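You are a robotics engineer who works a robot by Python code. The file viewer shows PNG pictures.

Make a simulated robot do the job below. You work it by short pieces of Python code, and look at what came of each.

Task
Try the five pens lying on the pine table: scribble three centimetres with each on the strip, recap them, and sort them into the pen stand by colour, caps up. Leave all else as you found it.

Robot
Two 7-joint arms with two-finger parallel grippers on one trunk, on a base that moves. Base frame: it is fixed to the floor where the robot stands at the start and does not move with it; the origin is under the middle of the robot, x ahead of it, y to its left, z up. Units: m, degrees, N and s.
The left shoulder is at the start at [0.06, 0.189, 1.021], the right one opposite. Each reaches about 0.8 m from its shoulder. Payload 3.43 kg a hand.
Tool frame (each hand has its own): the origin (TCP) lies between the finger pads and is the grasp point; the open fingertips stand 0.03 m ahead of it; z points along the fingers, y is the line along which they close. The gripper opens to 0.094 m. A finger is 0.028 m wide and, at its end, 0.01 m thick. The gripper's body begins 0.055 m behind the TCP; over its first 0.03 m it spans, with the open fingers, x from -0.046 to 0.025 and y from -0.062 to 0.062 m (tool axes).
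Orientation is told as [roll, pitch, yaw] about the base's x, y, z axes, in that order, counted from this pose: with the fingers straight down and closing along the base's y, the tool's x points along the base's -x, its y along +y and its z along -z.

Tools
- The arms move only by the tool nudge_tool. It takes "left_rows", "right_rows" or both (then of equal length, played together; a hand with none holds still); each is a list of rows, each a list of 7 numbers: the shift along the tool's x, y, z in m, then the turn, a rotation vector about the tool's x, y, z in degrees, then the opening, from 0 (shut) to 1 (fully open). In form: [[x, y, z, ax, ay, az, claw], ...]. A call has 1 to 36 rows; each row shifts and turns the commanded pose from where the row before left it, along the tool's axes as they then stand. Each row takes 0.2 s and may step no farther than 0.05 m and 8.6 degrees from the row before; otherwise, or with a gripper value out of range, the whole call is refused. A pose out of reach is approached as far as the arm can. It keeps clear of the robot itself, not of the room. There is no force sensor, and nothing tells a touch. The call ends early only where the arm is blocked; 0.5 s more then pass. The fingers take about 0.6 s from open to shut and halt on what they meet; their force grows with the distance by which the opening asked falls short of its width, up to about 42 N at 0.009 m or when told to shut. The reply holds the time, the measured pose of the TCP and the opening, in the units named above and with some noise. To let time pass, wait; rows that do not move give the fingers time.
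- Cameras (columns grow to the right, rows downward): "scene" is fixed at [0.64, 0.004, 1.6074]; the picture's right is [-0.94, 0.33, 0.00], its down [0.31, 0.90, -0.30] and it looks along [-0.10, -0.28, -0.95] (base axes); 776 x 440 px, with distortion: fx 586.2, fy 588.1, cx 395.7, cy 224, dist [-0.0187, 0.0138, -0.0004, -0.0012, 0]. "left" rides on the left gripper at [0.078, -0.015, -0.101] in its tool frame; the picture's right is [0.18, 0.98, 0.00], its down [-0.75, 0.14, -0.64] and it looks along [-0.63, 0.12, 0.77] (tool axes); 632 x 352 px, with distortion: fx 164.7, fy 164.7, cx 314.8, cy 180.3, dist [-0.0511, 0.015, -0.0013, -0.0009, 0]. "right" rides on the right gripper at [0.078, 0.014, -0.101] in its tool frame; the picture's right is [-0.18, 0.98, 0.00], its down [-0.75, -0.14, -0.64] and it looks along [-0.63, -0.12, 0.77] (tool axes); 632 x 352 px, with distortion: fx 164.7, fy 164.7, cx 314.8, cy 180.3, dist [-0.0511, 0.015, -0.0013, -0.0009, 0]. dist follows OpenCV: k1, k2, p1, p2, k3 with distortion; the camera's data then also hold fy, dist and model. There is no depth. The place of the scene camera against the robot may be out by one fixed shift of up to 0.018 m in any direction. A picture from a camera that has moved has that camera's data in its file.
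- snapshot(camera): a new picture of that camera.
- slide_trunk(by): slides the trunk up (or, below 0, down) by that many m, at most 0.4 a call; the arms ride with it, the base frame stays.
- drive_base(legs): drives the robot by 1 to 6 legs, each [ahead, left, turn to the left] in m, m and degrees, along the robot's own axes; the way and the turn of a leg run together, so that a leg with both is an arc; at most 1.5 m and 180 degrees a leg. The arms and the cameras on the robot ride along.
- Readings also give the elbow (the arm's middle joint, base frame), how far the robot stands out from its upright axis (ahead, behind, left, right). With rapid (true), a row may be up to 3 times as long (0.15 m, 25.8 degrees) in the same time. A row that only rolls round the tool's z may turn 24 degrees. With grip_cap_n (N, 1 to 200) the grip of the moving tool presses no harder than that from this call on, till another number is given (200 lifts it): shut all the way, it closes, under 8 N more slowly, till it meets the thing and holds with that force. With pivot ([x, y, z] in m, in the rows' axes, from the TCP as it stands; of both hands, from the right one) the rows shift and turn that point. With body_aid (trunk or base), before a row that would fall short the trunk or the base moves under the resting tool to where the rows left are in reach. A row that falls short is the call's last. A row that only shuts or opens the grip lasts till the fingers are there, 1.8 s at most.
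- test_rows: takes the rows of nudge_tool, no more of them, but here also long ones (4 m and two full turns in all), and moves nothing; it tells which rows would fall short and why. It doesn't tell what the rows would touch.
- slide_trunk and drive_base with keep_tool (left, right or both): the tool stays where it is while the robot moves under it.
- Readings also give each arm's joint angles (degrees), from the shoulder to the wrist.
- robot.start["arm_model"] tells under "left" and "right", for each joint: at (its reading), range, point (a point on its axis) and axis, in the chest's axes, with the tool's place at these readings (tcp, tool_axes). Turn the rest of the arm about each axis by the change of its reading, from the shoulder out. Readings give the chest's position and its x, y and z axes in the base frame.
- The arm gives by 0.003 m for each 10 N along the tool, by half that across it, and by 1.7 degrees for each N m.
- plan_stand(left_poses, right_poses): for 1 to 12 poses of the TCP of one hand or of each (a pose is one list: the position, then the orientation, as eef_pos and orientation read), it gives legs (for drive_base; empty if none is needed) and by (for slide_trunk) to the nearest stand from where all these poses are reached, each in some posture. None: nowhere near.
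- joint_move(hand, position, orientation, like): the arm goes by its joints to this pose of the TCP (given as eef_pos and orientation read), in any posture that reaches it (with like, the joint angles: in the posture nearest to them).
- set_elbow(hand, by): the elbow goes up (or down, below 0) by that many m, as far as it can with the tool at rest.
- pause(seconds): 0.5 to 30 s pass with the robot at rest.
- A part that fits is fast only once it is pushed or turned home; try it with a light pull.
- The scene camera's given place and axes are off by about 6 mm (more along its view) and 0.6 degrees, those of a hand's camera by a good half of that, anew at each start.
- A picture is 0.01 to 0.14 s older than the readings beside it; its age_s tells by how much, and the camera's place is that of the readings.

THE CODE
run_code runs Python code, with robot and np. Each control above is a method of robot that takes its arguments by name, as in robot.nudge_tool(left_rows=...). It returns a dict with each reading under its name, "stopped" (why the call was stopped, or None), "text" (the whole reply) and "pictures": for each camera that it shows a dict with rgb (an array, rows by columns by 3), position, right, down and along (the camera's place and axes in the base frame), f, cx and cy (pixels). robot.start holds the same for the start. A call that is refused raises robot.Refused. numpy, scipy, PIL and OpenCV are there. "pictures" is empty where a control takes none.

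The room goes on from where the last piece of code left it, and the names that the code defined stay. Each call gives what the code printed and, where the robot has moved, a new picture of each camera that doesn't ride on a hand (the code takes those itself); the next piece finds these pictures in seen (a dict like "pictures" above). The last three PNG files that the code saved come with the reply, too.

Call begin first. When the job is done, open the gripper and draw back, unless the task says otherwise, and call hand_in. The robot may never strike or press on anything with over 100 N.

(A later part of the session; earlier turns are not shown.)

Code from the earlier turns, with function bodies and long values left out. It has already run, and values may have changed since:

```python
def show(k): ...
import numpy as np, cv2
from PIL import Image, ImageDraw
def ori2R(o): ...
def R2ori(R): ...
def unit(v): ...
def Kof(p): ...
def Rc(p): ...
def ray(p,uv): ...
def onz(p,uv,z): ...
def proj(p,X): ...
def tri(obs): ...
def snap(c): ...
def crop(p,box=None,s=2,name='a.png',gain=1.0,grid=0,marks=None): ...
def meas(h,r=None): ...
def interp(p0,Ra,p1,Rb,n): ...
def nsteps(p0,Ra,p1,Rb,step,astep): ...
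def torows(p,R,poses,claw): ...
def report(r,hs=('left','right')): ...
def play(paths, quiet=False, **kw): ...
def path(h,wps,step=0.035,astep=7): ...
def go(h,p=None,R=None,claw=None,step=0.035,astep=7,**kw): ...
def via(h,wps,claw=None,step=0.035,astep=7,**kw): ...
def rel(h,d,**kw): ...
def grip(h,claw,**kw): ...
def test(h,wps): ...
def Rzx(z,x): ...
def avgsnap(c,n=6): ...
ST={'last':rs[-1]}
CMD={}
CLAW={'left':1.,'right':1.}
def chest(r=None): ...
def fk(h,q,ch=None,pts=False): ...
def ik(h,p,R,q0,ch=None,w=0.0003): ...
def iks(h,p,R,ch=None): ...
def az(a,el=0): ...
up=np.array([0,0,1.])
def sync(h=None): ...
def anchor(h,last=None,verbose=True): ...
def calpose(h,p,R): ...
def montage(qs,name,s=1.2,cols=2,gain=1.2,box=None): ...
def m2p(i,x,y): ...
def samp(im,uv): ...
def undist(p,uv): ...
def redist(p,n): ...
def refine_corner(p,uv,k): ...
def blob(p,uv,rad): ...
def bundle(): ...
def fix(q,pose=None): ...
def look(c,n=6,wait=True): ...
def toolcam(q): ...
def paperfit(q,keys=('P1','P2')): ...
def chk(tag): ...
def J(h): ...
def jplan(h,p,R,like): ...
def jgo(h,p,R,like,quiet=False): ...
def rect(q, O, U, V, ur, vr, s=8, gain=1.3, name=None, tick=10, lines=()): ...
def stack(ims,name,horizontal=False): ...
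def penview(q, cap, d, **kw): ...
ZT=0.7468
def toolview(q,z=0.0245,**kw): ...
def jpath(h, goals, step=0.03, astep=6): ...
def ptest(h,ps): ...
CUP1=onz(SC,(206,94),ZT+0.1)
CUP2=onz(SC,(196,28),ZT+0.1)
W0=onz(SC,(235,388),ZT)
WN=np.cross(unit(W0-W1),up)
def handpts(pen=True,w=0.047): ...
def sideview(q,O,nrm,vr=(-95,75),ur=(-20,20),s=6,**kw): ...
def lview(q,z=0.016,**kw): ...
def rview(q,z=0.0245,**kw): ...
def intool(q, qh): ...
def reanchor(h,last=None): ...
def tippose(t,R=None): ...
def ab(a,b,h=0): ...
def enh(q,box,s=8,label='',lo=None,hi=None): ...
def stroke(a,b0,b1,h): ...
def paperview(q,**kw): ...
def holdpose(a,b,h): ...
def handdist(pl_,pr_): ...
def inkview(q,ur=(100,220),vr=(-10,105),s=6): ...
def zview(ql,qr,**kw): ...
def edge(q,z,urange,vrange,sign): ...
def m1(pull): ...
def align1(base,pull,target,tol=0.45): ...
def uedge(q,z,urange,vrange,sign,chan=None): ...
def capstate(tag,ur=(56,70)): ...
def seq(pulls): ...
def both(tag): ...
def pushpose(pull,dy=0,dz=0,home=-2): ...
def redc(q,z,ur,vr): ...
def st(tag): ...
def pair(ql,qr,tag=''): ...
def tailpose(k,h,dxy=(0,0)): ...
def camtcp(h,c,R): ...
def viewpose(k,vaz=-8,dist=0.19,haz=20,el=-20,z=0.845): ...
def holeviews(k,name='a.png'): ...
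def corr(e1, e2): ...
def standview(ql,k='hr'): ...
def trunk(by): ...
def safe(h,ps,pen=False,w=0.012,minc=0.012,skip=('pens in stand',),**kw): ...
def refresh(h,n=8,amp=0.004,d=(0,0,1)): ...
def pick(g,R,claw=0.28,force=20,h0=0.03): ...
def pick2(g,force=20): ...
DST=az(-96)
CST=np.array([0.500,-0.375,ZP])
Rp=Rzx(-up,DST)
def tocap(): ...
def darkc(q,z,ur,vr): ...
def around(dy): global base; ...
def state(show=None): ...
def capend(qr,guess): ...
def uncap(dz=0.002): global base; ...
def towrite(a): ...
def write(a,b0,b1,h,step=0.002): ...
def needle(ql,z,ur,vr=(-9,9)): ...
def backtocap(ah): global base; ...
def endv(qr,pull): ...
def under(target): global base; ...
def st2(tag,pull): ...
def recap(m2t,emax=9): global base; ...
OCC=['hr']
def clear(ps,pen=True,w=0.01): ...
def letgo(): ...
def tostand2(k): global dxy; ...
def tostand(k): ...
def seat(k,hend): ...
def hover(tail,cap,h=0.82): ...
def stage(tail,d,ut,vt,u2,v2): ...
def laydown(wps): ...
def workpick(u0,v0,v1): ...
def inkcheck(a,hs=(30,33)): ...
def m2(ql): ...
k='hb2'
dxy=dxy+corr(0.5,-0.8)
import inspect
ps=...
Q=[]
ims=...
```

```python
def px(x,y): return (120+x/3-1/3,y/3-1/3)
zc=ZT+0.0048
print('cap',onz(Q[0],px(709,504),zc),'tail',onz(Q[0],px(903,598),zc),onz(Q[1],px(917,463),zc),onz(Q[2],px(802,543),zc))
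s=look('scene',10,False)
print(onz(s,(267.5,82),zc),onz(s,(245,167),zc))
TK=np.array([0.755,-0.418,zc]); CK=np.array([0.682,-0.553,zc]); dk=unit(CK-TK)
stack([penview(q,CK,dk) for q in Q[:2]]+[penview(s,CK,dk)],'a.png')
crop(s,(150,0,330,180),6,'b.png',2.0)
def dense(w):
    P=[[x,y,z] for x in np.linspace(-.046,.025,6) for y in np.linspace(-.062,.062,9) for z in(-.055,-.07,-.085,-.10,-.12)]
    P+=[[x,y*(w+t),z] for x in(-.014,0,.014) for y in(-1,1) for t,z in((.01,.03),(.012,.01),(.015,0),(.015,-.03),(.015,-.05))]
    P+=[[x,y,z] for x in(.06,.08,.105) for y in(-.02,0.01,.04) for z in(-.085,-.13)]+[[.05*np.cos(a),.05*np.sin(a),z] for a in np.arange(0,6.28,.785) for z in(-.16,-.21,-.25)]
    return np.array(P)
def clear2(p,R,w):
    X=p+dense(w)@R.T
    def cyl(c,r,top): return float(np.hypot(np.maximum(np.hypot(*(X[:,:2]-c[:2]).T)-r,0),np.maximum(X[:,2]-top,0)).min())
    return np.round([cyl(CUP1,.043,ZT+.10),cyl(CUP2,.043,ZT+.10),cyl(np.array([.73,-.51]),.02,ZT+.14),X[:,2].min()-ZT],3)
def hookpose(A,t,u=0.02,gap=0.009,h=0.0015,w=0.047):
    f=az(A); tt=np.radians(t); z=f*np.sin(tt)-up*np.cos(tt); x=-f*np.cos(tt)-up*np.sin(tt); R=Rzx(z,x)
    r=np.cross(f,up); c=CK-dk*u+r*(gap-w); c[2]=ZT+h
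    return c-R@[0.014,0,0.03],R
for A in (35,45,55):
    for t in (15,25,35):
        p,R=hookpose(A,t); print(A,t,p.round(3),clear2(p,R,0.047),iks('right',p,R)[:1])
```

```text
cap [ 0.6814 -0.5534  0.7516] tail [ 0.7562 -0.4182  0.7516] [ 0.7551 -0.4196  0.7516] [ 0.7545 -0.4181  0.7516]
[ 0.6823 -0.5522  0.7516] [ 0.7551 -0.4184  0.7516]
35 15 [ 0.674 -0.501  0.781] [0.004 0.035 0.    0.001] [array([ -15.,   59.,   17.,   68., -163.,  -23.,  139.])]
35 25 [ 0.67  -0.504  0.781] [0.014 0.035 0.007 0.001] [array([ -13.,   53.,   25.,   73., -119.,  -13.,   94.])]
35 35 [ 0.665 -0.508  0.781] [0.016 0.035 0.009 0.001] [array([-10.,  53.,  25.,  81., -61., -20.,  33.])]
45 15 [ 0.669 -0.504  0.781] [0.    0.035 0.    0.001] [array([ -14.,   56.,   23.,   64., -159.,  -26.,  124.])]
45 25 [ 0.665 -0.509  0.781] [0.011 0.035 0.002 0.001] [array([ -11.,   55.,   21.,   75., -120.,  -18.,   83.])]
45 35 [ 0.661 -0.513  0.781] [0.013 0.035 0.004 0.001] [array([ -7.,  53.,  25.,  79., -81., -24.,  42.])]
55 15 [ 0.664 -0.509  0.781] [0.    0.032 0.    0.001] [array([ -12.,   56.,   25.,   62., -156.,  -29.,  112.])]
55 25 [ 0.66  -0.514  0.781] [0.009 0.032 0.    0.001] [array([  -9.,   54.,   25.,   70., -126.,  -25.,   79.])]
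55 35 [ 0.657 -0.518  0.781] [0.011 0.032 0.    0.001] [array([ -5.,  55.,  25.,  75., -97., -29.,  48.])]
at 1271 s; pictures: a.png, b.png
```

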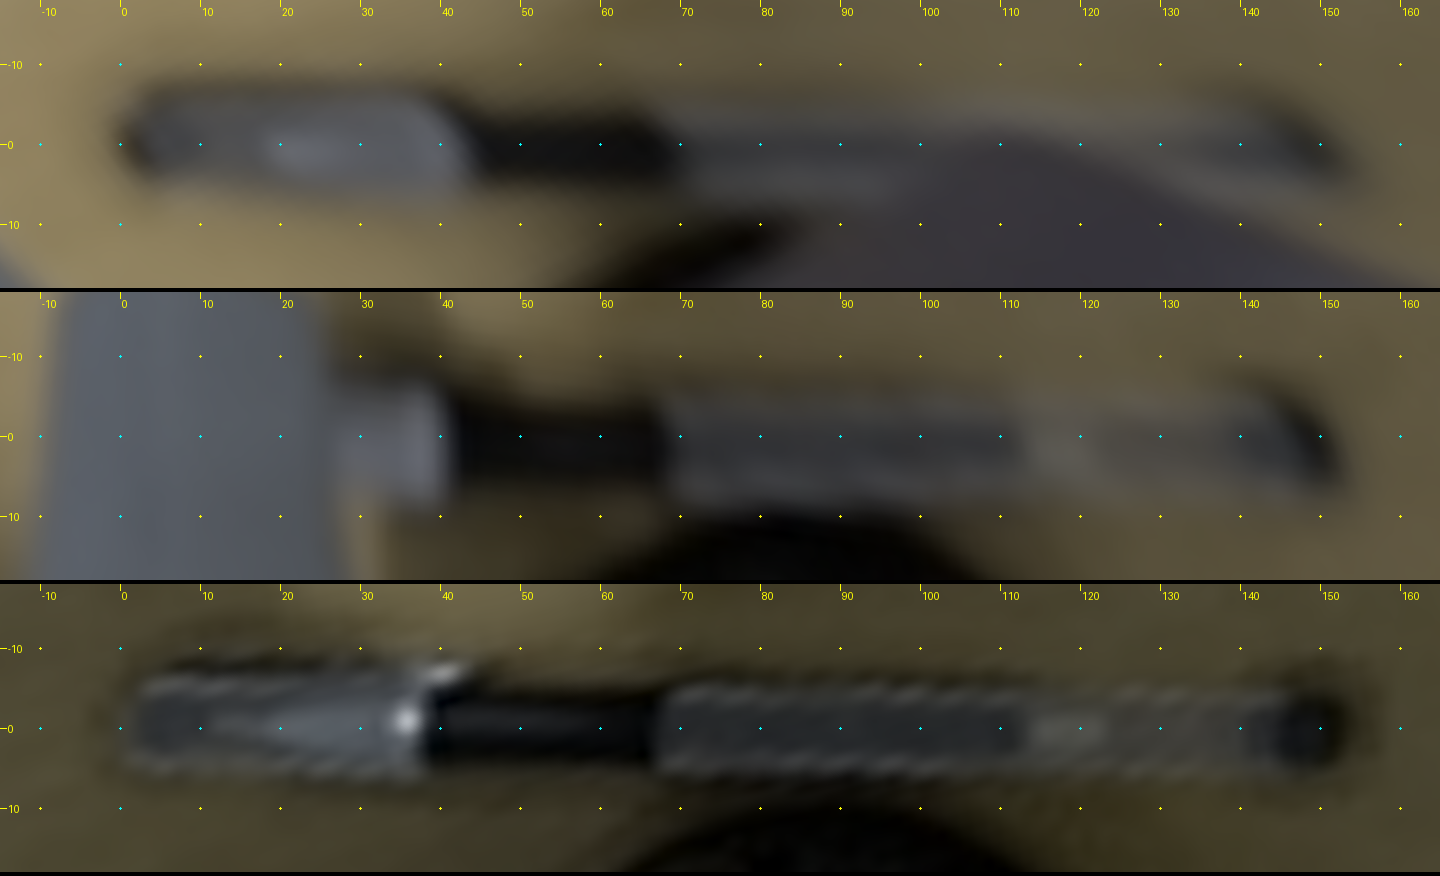

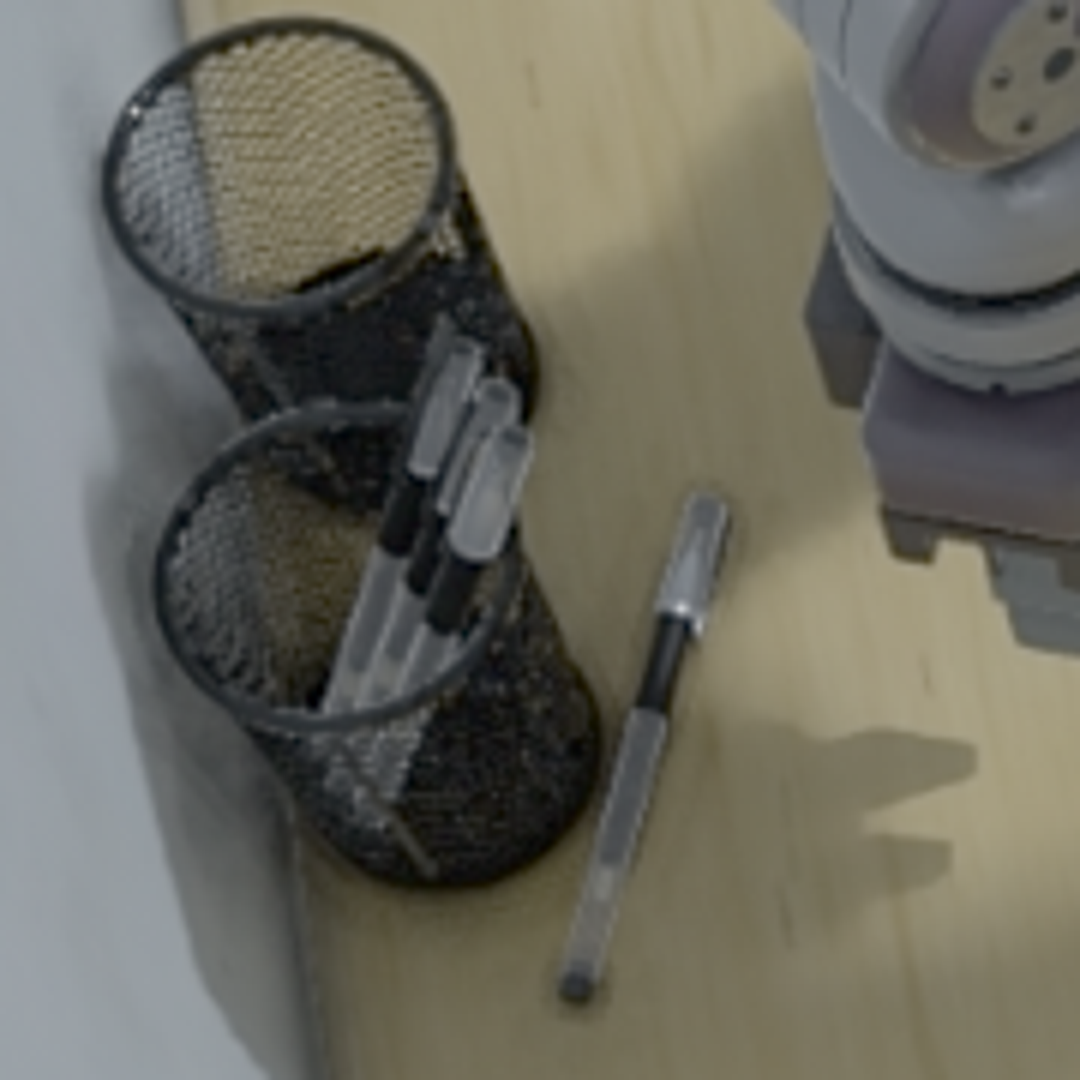

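```python
def clear2(p,R,w):
    X=p+dense(w)@R.T
    def cyl(c,r,top,bot=0): return float(np.hypot(np.maximum(np.hypot(*(X[:,:2]-c[:2]).T)-r,0),np.maximum(np.maximum(X[:,2]-top,bot-X[:,2]),0)).min())
    return np.round([cyl(CUP1,.043,ZT+.10),cyl(CUP2,.043,ZT+.10),cyl(np.array([.722,-.512]),.02,ZT+.15,ZT+.09),X[:,2].min()-ZT],3)
for A in (30,35,40,45):
    for t in (25,30,35):
        p,R=hookpose(A,t,u=0.014); print(A,t,p.round(3),clear2(p,R,0.047),clear2(p+up*0.025,R,0.047))
pk,Rk=hookpose(38,32,u=0.015)
back=-az(38)*0.04+up*0.05
ps=path('right',[([0.58,-0.52,0.86],ori2R([0,0,38])),(pk+back,Rk),(pk+up*0.022,Rk)],step=0.015)
print(ptest('right',ps), np.min([clear2(p,R,0.047) for p,R in ps],0))
```

```text
30 25 [ 0.67  -0.508  0.781] [0.021 0.031 0.005 0.001] [0.021 0.032 0.005 0.026]
30 30 [ 0.667 -0.509  0.781] [0.023 0.032 0.014 0.001] [0.023 0.032 0.014 0.026]
30 35 [ 0.665 -0.511  0.781] [0.024 0.033 0.023 0.001] [0.024 0.033 0.023 0.026]
35 25 [ 0.667 -0.51   0.781] [0.019 0.033 0.005 0.001] [0.019 0.033 0.005 0.026]
35 30 [ 0.665 -0.511  0.781] [0.021 0.033 0.014 0.001] [0.021 0.033 0.014 0.026]
35 35 [ 0.662 -0.513  0.781] [0.022 0.033 0.023 0.001] [0.022 0.033 0.023 0.026]
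40 25 [ 0.664 -0.512  0.781] [0.018 0.033 0.006 0.001] [0.018 0.033 0.006 0.026]
40 30 [ 0.662 -0.513  0.781] [0.019 0.033 0.015 0.001] [0.019 0.033 0.015 0.026]
40 35 [ 0.66  -0.515  0.781] [0.02  0.033 0.024 0.001] [0.02  0.033 0.024 0.026]
45 25 [ 0.662 -0.514  0.781] [0.016 0.033 0.006 0.001] [0.016 0.033 0.006 0.026]
45 30 [ 0.66  -0.516  0.781] [0.017 0.033 0.015 0.001] [0.017 0.033 0.015 0.026]
45 35 [ 0.658 -0.518  0.781] [0.019 0.033 0.024 0.001] [0.019 0.033 0.024 0.026]
every row is in reach [0.019 0.033 0.018 0.023]
at 1271 s; pictures: scene
```

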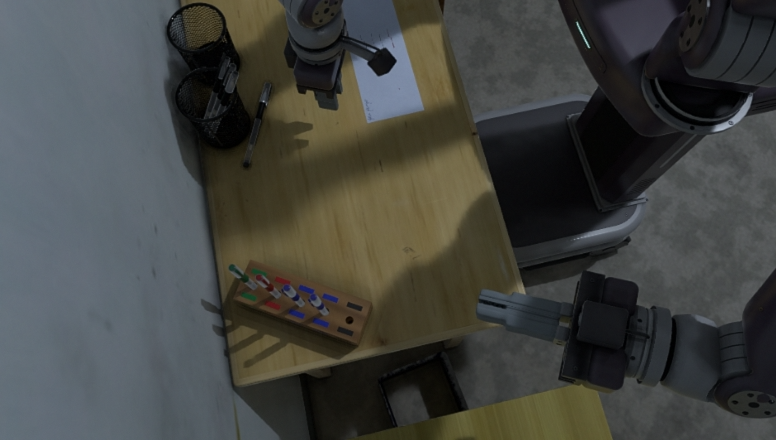

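```python
pk,Rk=hookpose(38,36,u=0.015)
back=-az(38)*0.035+up*0.03
ps=path('right',[([0.58,-0.52,0.86],ori2R([0,0,38])),(pk+back,Rk)],step=0.015,astep=5)
print(ptest('right',ps), np.min([clear2(p,R,0.047) for p,R in ps],0))
CLAW['right']=1.0
play({'right':ps}); refresh('right',8,0.003)
q=look('right'); s=look('scene',8,False)
crop(s,(150,0,400,200),5,'b.png',1.8); crop(q,(120,0,520,300),3,'a.png',1.5)
```

```text
every row is in reach [0.055 0.041 0.054 0.031]
R [ 0.6335 -0.5351  0.8112] [0.2, -36.1, 37.6] w 0.0939 err mm [0.3 0.2 0.4] deg [ 0.2  0.  -0.3] J [-5.6, 19.2, 80.9, 44.7, 76.5, 22.1, -107.8]
anchor right 8 mm [0.47 0.19 0.94] sd [0.93 0.54 0.66] deg [ 0.101 -0.048 -0.276]
at 1283 s; pictures: scene, b.png, a.png
```

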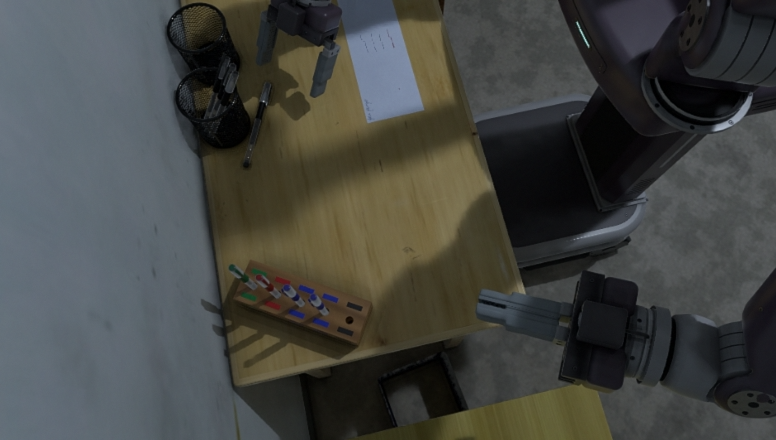

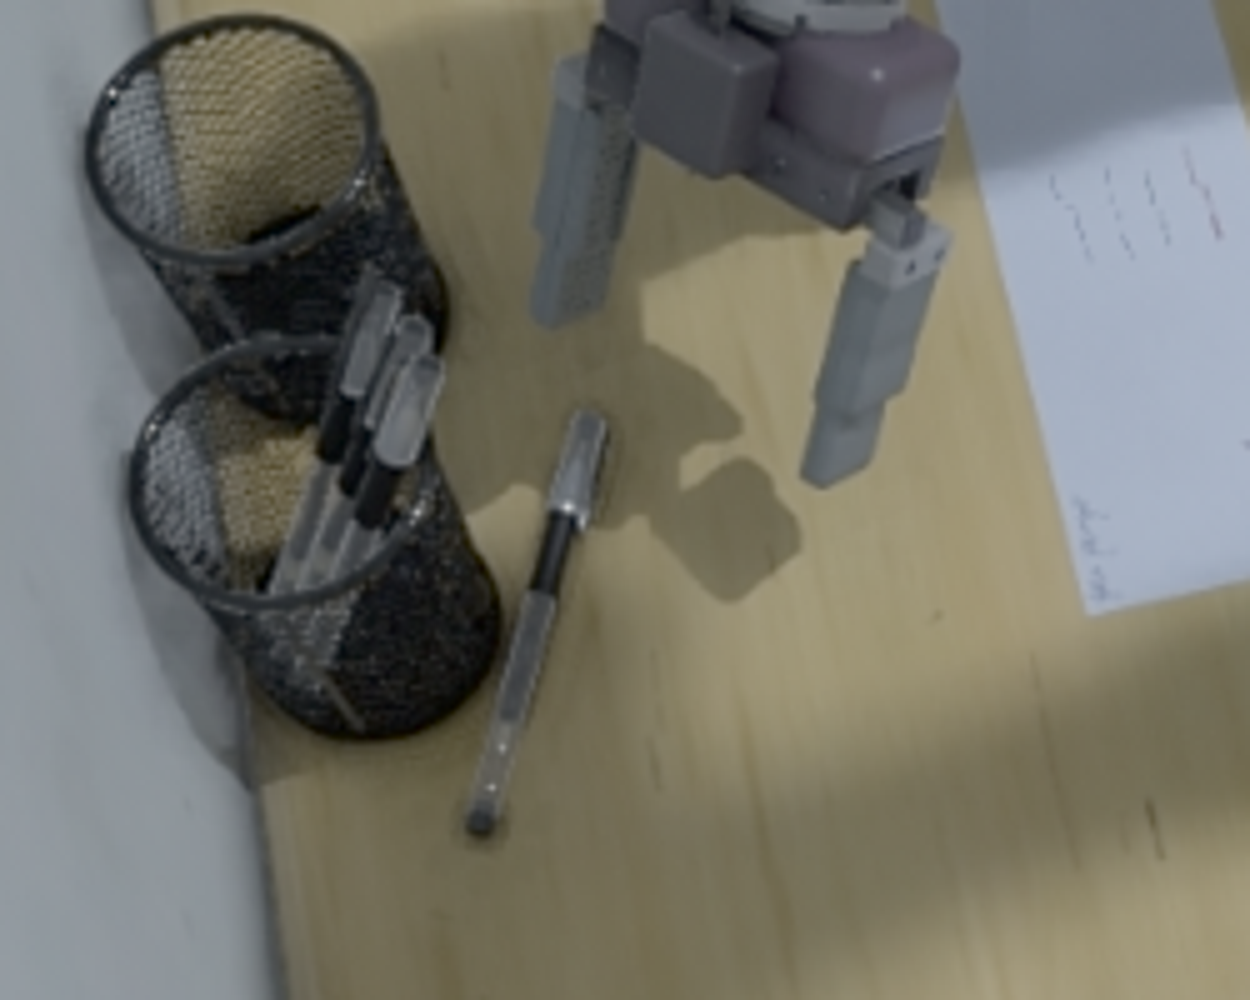

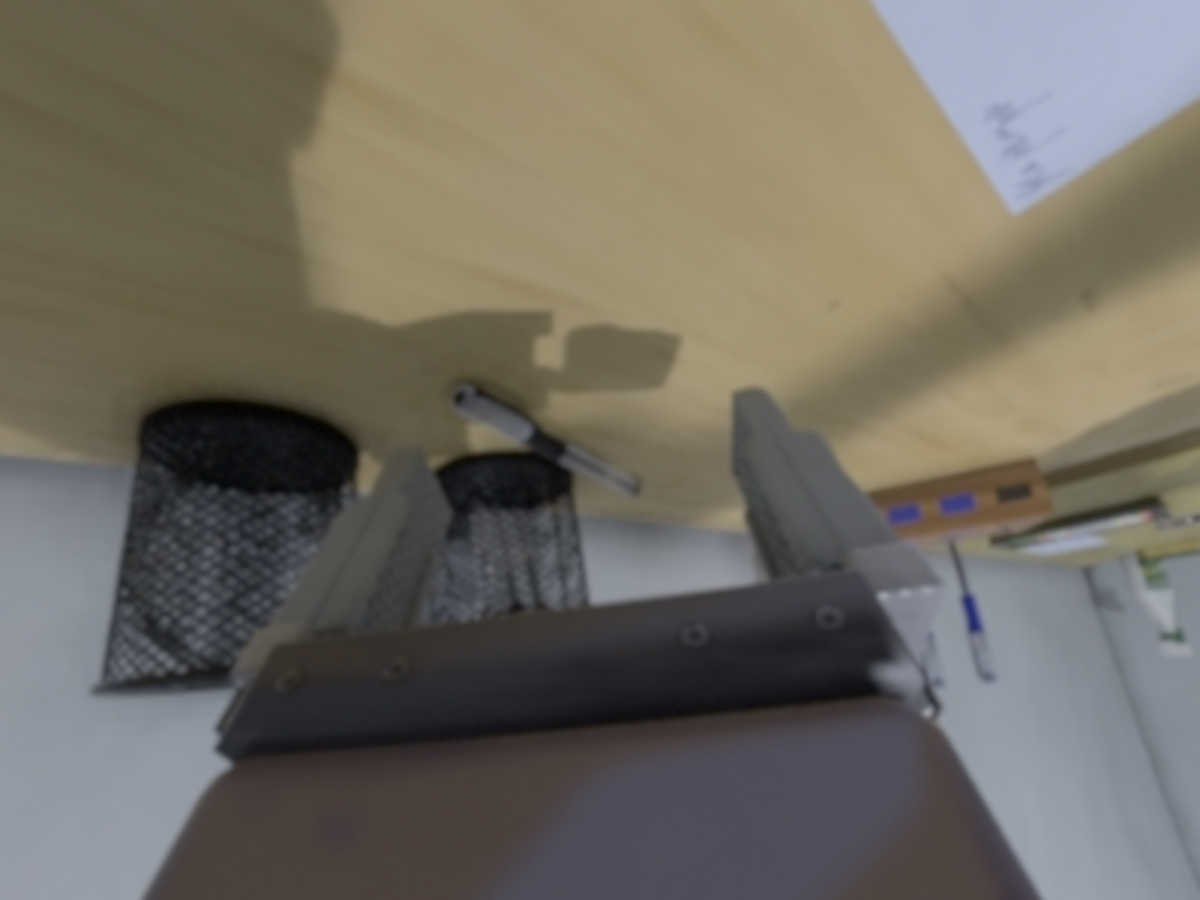

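```python
go('right',pk+up*0.016,step=0.005); q1=look('right'); s1=look('scene',6,False)
crop(s1,(150,0,400,200),5,'b.png',1.8); crop(q1,(220,80,420,230),6,'a.png',1.5)
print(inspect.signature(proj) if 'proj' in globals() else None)
```

```text
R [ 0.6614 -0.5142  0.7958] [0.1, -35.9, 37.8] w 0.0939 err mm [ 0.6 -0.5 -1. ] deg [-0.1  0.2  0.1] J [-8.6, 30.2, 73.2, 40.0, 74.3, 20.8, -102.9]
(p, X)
at 1285 s; pictures: scene, b.png, a.png
```

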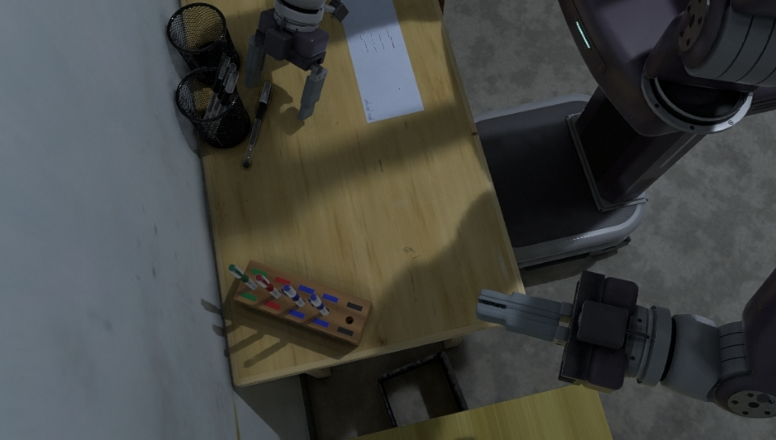

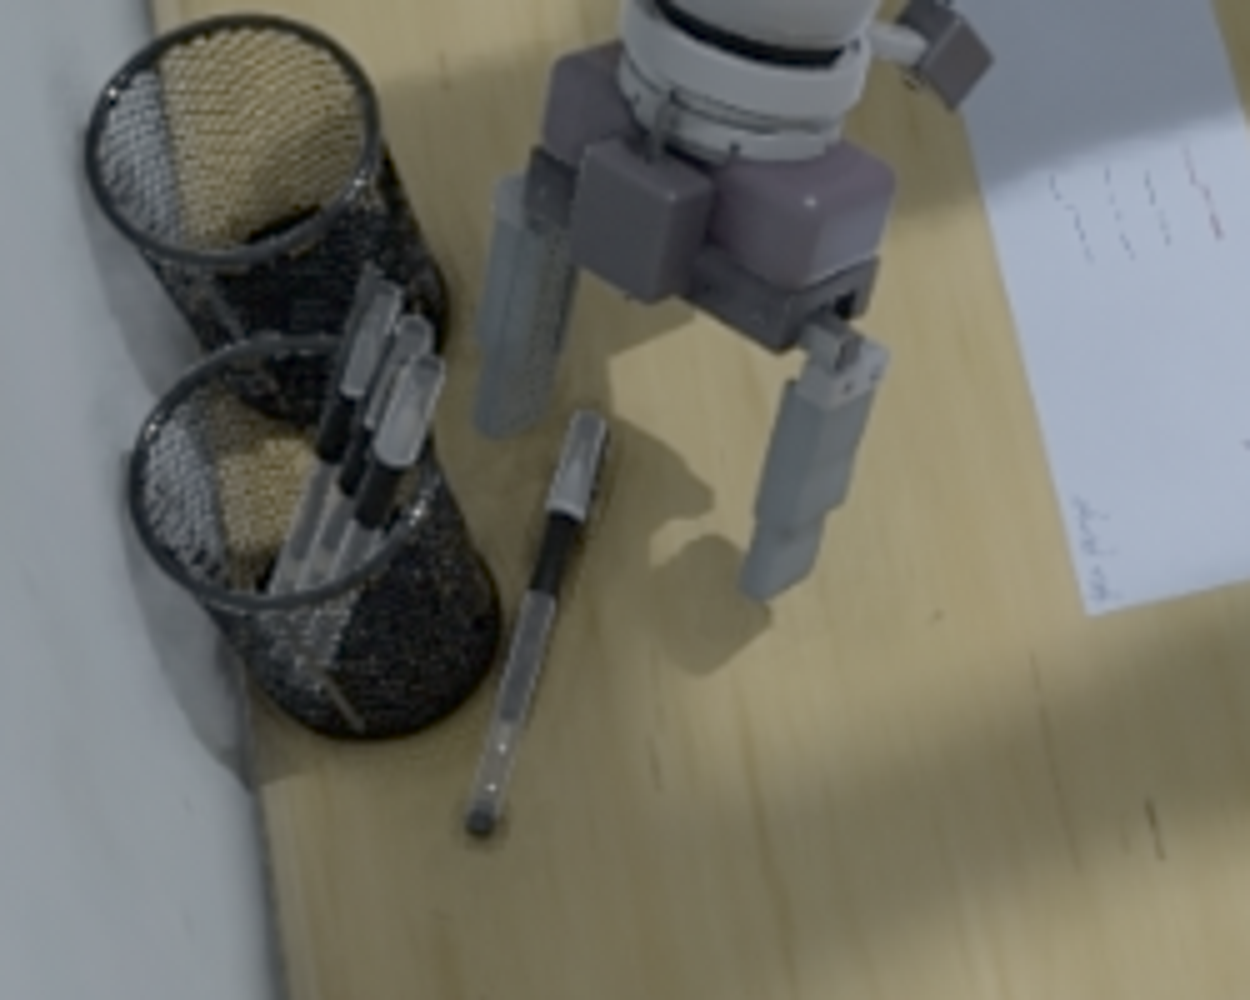

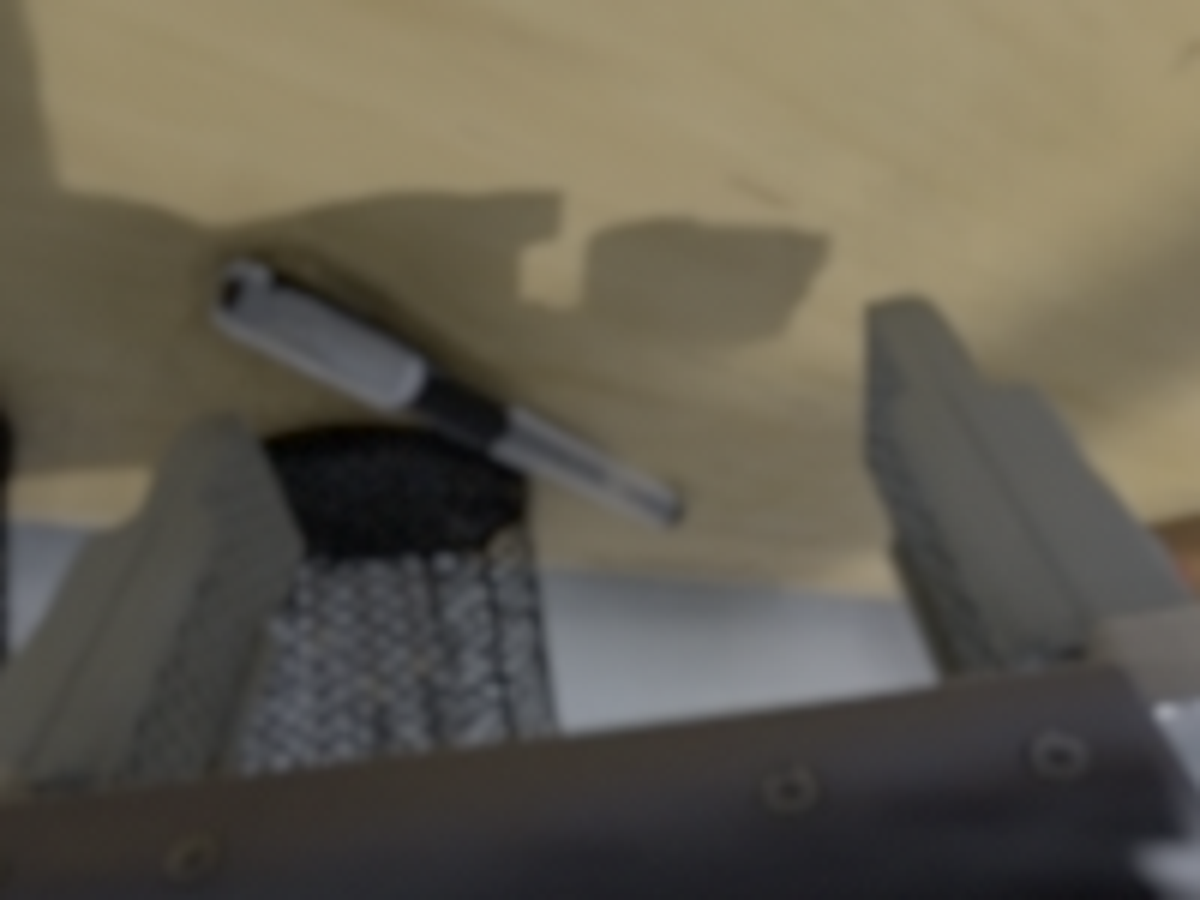

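```python
pk2=pk+az(38)*0.005+np.cross(az(38),up)*0.003-up*0.002
go('right',pk2+up*0.012,step=0.003,quiet=True); go('right',pk2,step=0.002); ims=[]
def v(): 
    q=look('right'); return Image.fromarray(np.clip(np.array(q['rgb'],float)*1.5,0,255).astype(np.uint8)).crop((230,100,400,200)).resize((680,400),Image.BICUBIC)
ims.append(v())
for c in (0.9,0.8,0.7): go('right',claw=c,quiet=True)
ims.append(v())
for c in (0.6,0.5,0.4): go('right',claw=c,quiet=True)
ims.append(v()); print(ST['last']['right_grip_width'])
stack(ims,'a.png'); crop(look('scene',6,False),(150,0,400,200),5,'b.png',1.8)
```

```text
R [ 0.6678 -0.5126  0.7784] [0.0, -36.1, 37.8] w 0.0939 err mm [ 1.2  0.4 -0.4] deg [-0.  -0.   0.1] J [-8.7, 34.7, 72.4, 36.4, 75.0, 20.6, -103.5]
0.0383
at 1293 s; pictures: scene, a.png, b.png
```

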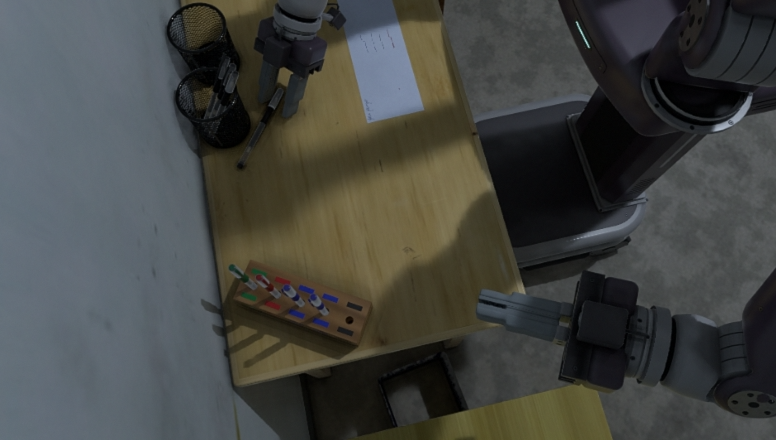

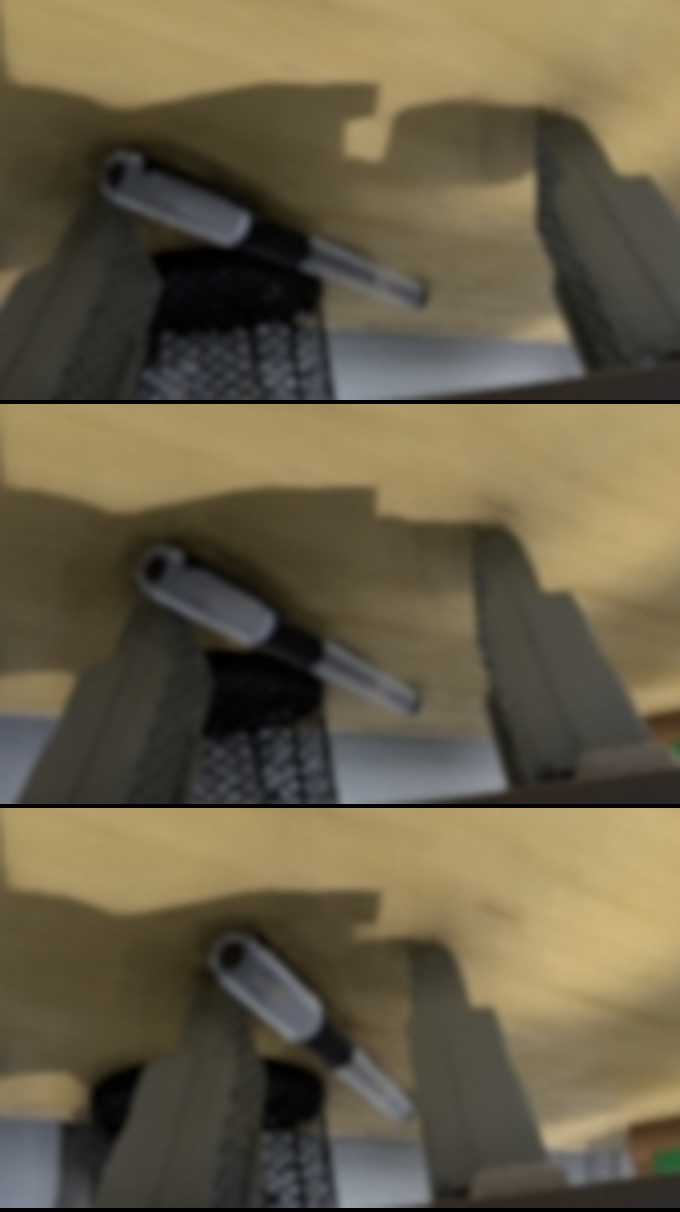

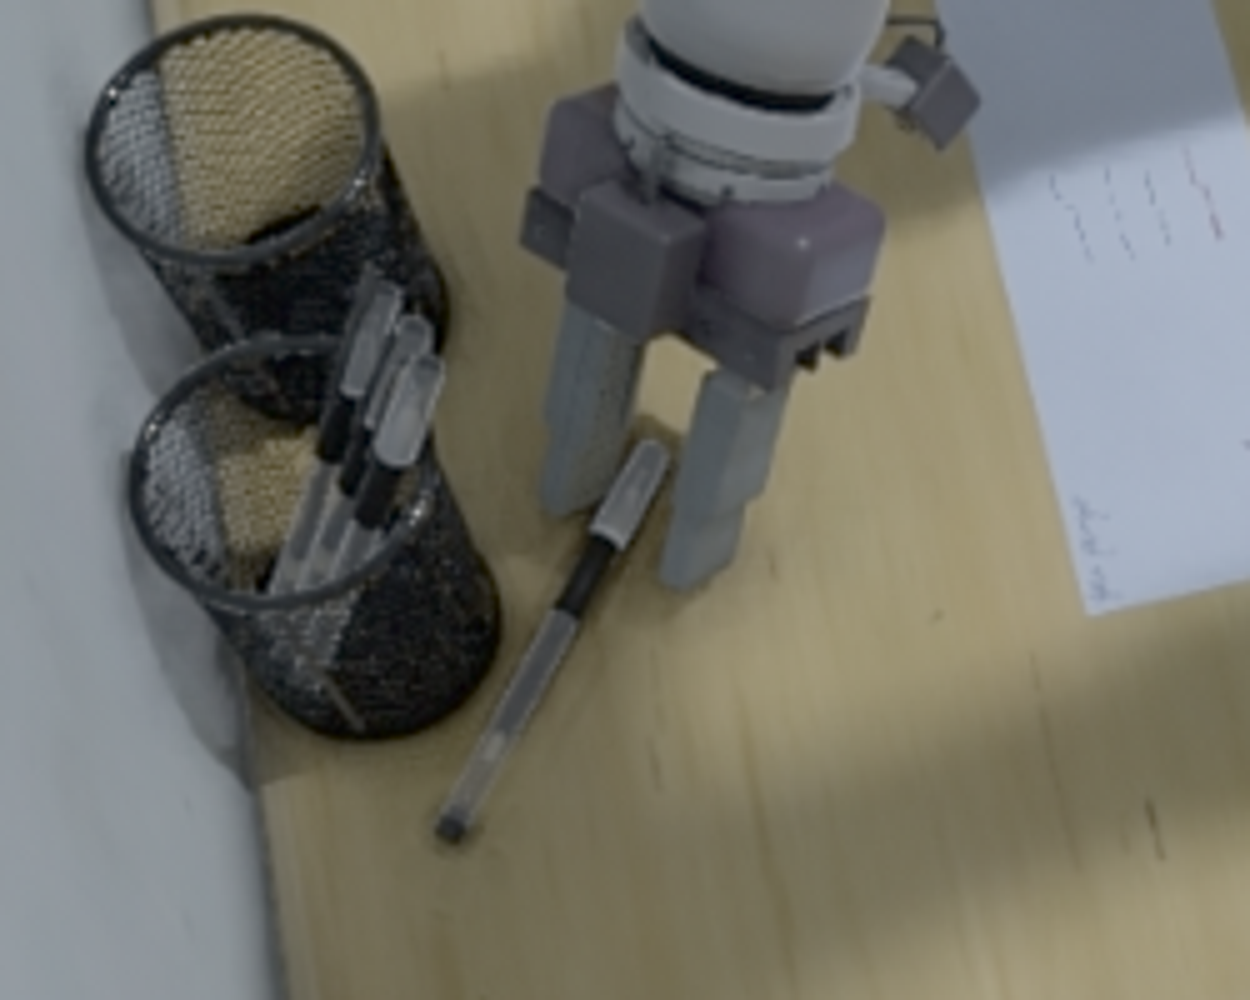

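```python
lf=np.cross(up,az(38))
go('right',pk2+lf*0.008+az(38)*0.003,claw=0.3,step=0.002,quiet=True)
for c in (0.24,0.18): go('right',claw=c,quiet=True)
ims=[v()]
grip('right',0.0,grip_cap_n=10); ims.append(v())
rel('right',-az(38)*0.02+lf*0.01+up*0.0015,step=0.003); ims.append(v())
stack(ims,'a.png'); crop(look('scene',6,False),(150,0,400,200),5,'b.png',1.8)
```

```text
R [ 0.6648 -0.5039  0.7788] [0.2, -36.1, 37.7] w 0.0103 err mm [0.8 1.  0. ] deg [0.1 0.1 0.1] J [-10.0, 34.0, 73.4, 36.2, 75.8, 20.0, -103.2]
R [ 0.6437 -0.5095  0.7807] [0.1, -36.1, 37.7] w 0.0102 err mm [ 1.6 -0.2  0.4] deg [0. 0. 0.] J [-9.3, 27.5, 81.4, 35.9, 78.7, 20.1, -107.0]
at 1299 s; pictures: scene, a.png, b.png
```

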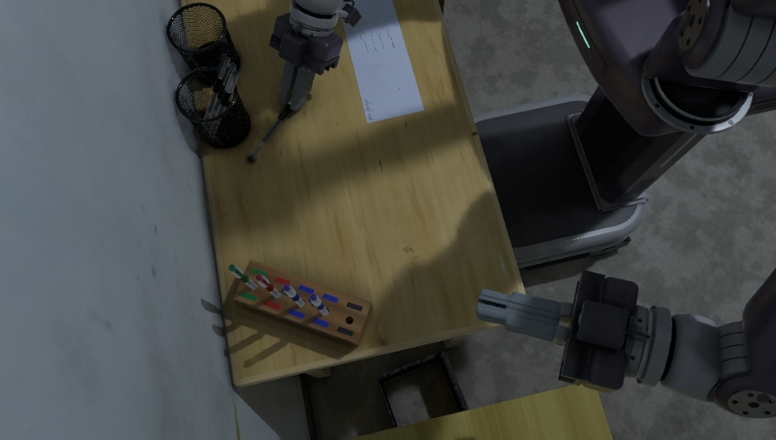

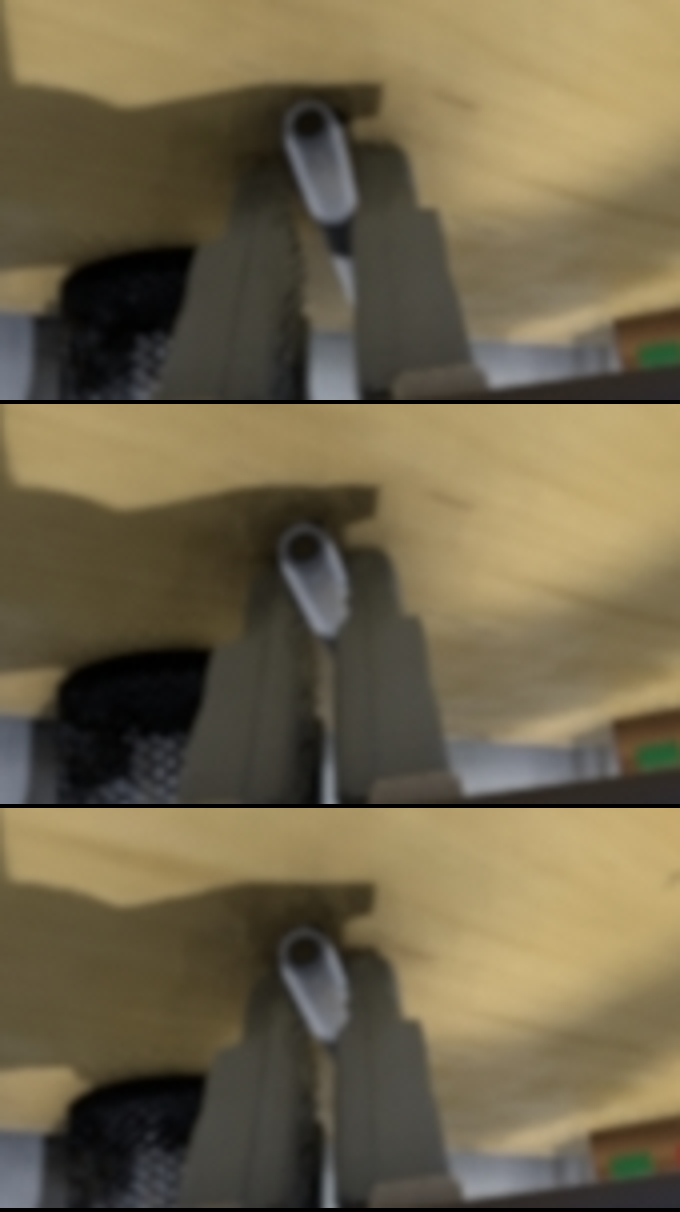

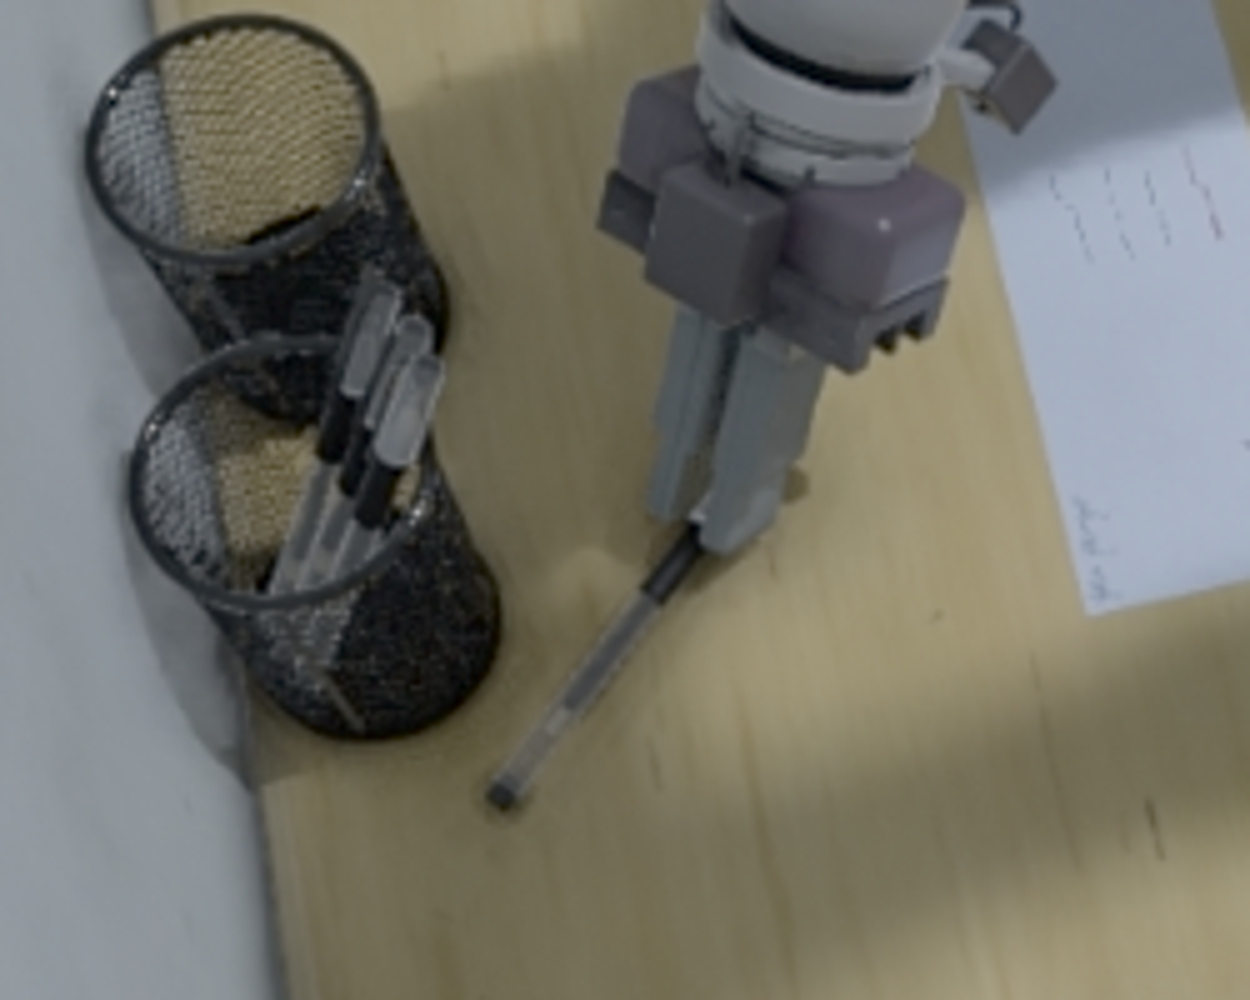

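```python
print(onz(s,(367,123),ZT),onz(s,(424,110),ZT))
def dragpose(c,A,h,t=36):
    f=az(A); tt=np.radians(t); z=f*np.sin(tt)-up*np.cos(tt); x=-f*np.cos(tt)-up*np.sin(tt); R=Rzx(z,x)
    c=np.array([c[0],c[1],ZT+h]); return c-R@[0.014,0,0.03],R
c0=CMD['right'][0]+CMD['right'][1]@[0.014,0,0.03]; print(c0)
cf=CST-DST*0.021
ps=path('right',[dragpose((0.625,-0.44),50,0.004),dragpose((0.56,-0.39),68,0.004),dragpose(cf,82,0.004)],step=0.008,astep=2.5)
print(len(ps),ptest('right',ps),clear(ps,False,0.006),min(handdist(CMD['left'],p) for p in ps))
print(iks('right',*ps[-1]))
```

```text
[ 0.5504 -0.4307  0.7468] [ 0.4556 -0.4227  0.7468]
[ 0.6471 -0.5054  0.7478]
29 every row is in reach {'table': 0.001, 'wall': 0.124, 'cups': 0.023, 'stand': 0.21, 'pens in stand': 0.237} 0.2937482675715144
[array([-27.,  48.,  25.,  98., -73., -33.,  15.]), array([ -27.,   48.,   25.,   98.,  106.,   33., -165.])]
at 1299 s; pictures: scene
```

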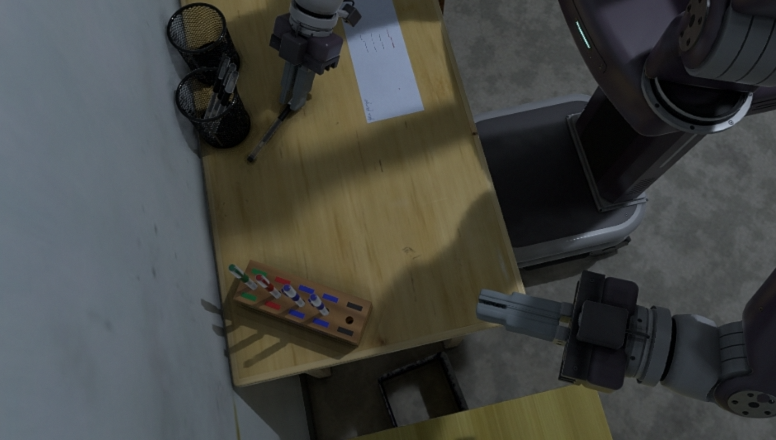

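```python
play({'right':ps[:15]}); print(ST['last']['right_grip_width'])
assert ST['last']['right_grip_width']>0.008
play({'right':ps[15:]})
s=look('scene',6,False); stack([penview(s,CST,DST)],'a.png'); v().save('b.png')
```

```text
R [ 0.5868 -0.4179  0.784 ] [-0.2, -35.9, 60.2] w 0.0102 err mm [0.4 0.2 0.7] deg [-0.2 -0.1  0.3] J [-18.7, 23.4, 85.0, 37.0, 73.2, 26.8, -112.7]
0.0102
R [ 0.5019 -0.3616  0.7841] [-0.1, -36.3, 82.5] w 0.0102 err mm [ 0.6 -1.2  0.8] deg [ 0.3 -0.1  0.4] J [-26.4, 20.6, 86.4, 44.8, 75.8, 32.7, -129.8]
at 1307 s; pictures: scene, a.png, b.png
```

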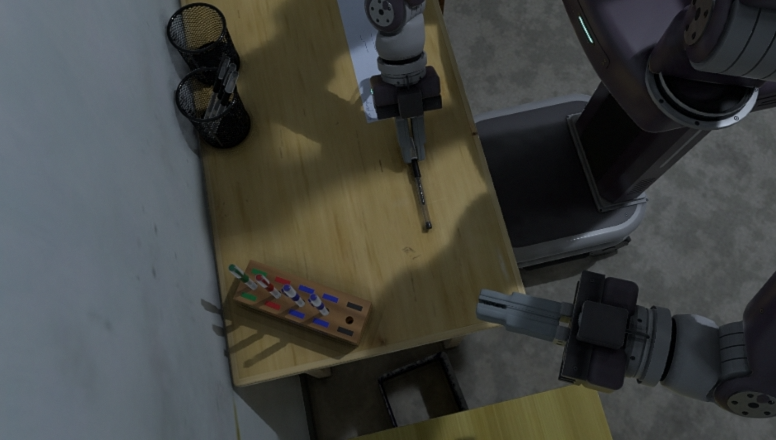

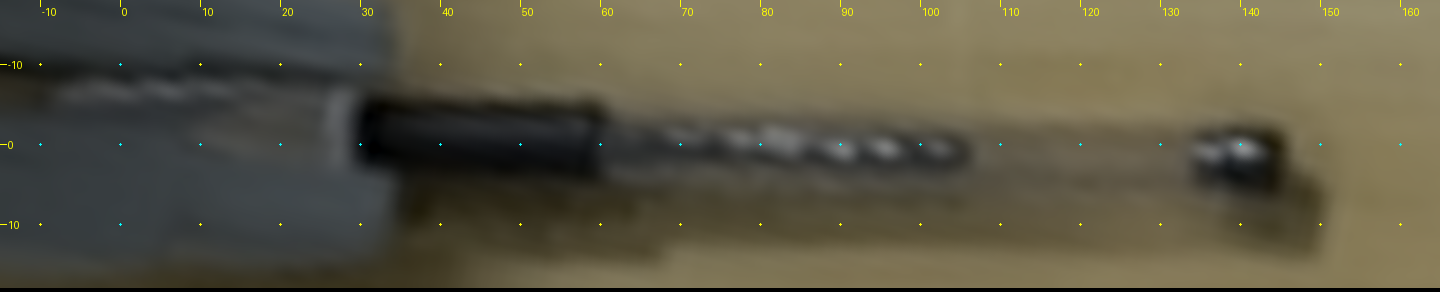

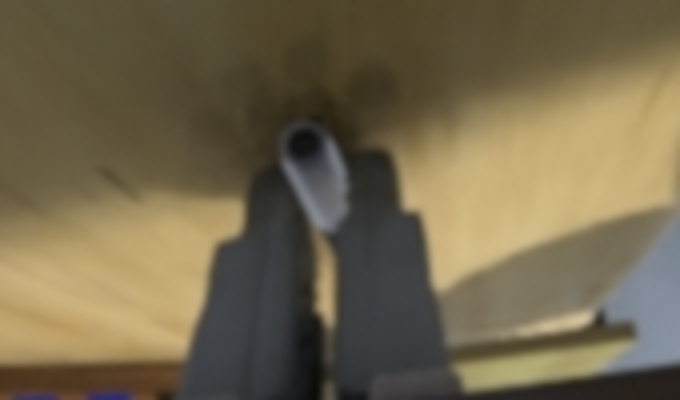

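```python
go('right',*dragpose(cf+az(84)*0.003,82,0.0005),step=0.0015)
grip('right',0.22,grip_cap_n=200,quiet=True); rel('right',[0,0,0.05],step=0.008,quiet=True)
p_=CST-DST*0.075+[0,0,0.06]
safe('right',path('right',[(p_,Rp)],astep=5),skip=()); CLAW['right']=0.5
refresh('right'); q=look('right'); s=look('scene',6,False)
stack([penview(q,CST,DST),penview(s,CST,DST)],'a.png')
```

```text
R [ 0.5015 -0.3582  0.7808] [-0.2, -36.2, 82.3] w 0.0102 err mm [-0.1 -0.8  1. ] deg [ 0.2 -0.2  0.2] J [-27.0, 23.4, 84.4, 45.3, 78.1, 32.1, -131.8]
every row is in reach {'table': 0.035, 'wall': 0.261, 'cups': 0.163, 'stand': 0.147, 'pens in stand': 0.156} hands 0.172
R [ 0.5071 -0.3     0.8118] [-0.2, 0.1, 83.9] w 0.0204 err mm [-0.7  0.4 -0. ] deg [-0.1 -0.2 -0.1] J [-46.6, 44.4, 34.2, 63.1, -0.4, 38.0, -43.0]
anchor right 8 mm [-0.28 -0.3   0.06] sd [0.7  0.88 0.87] deg [-0.065 -0.27   0.3  ]
at 1319 s; pictures: scene, a.png
```

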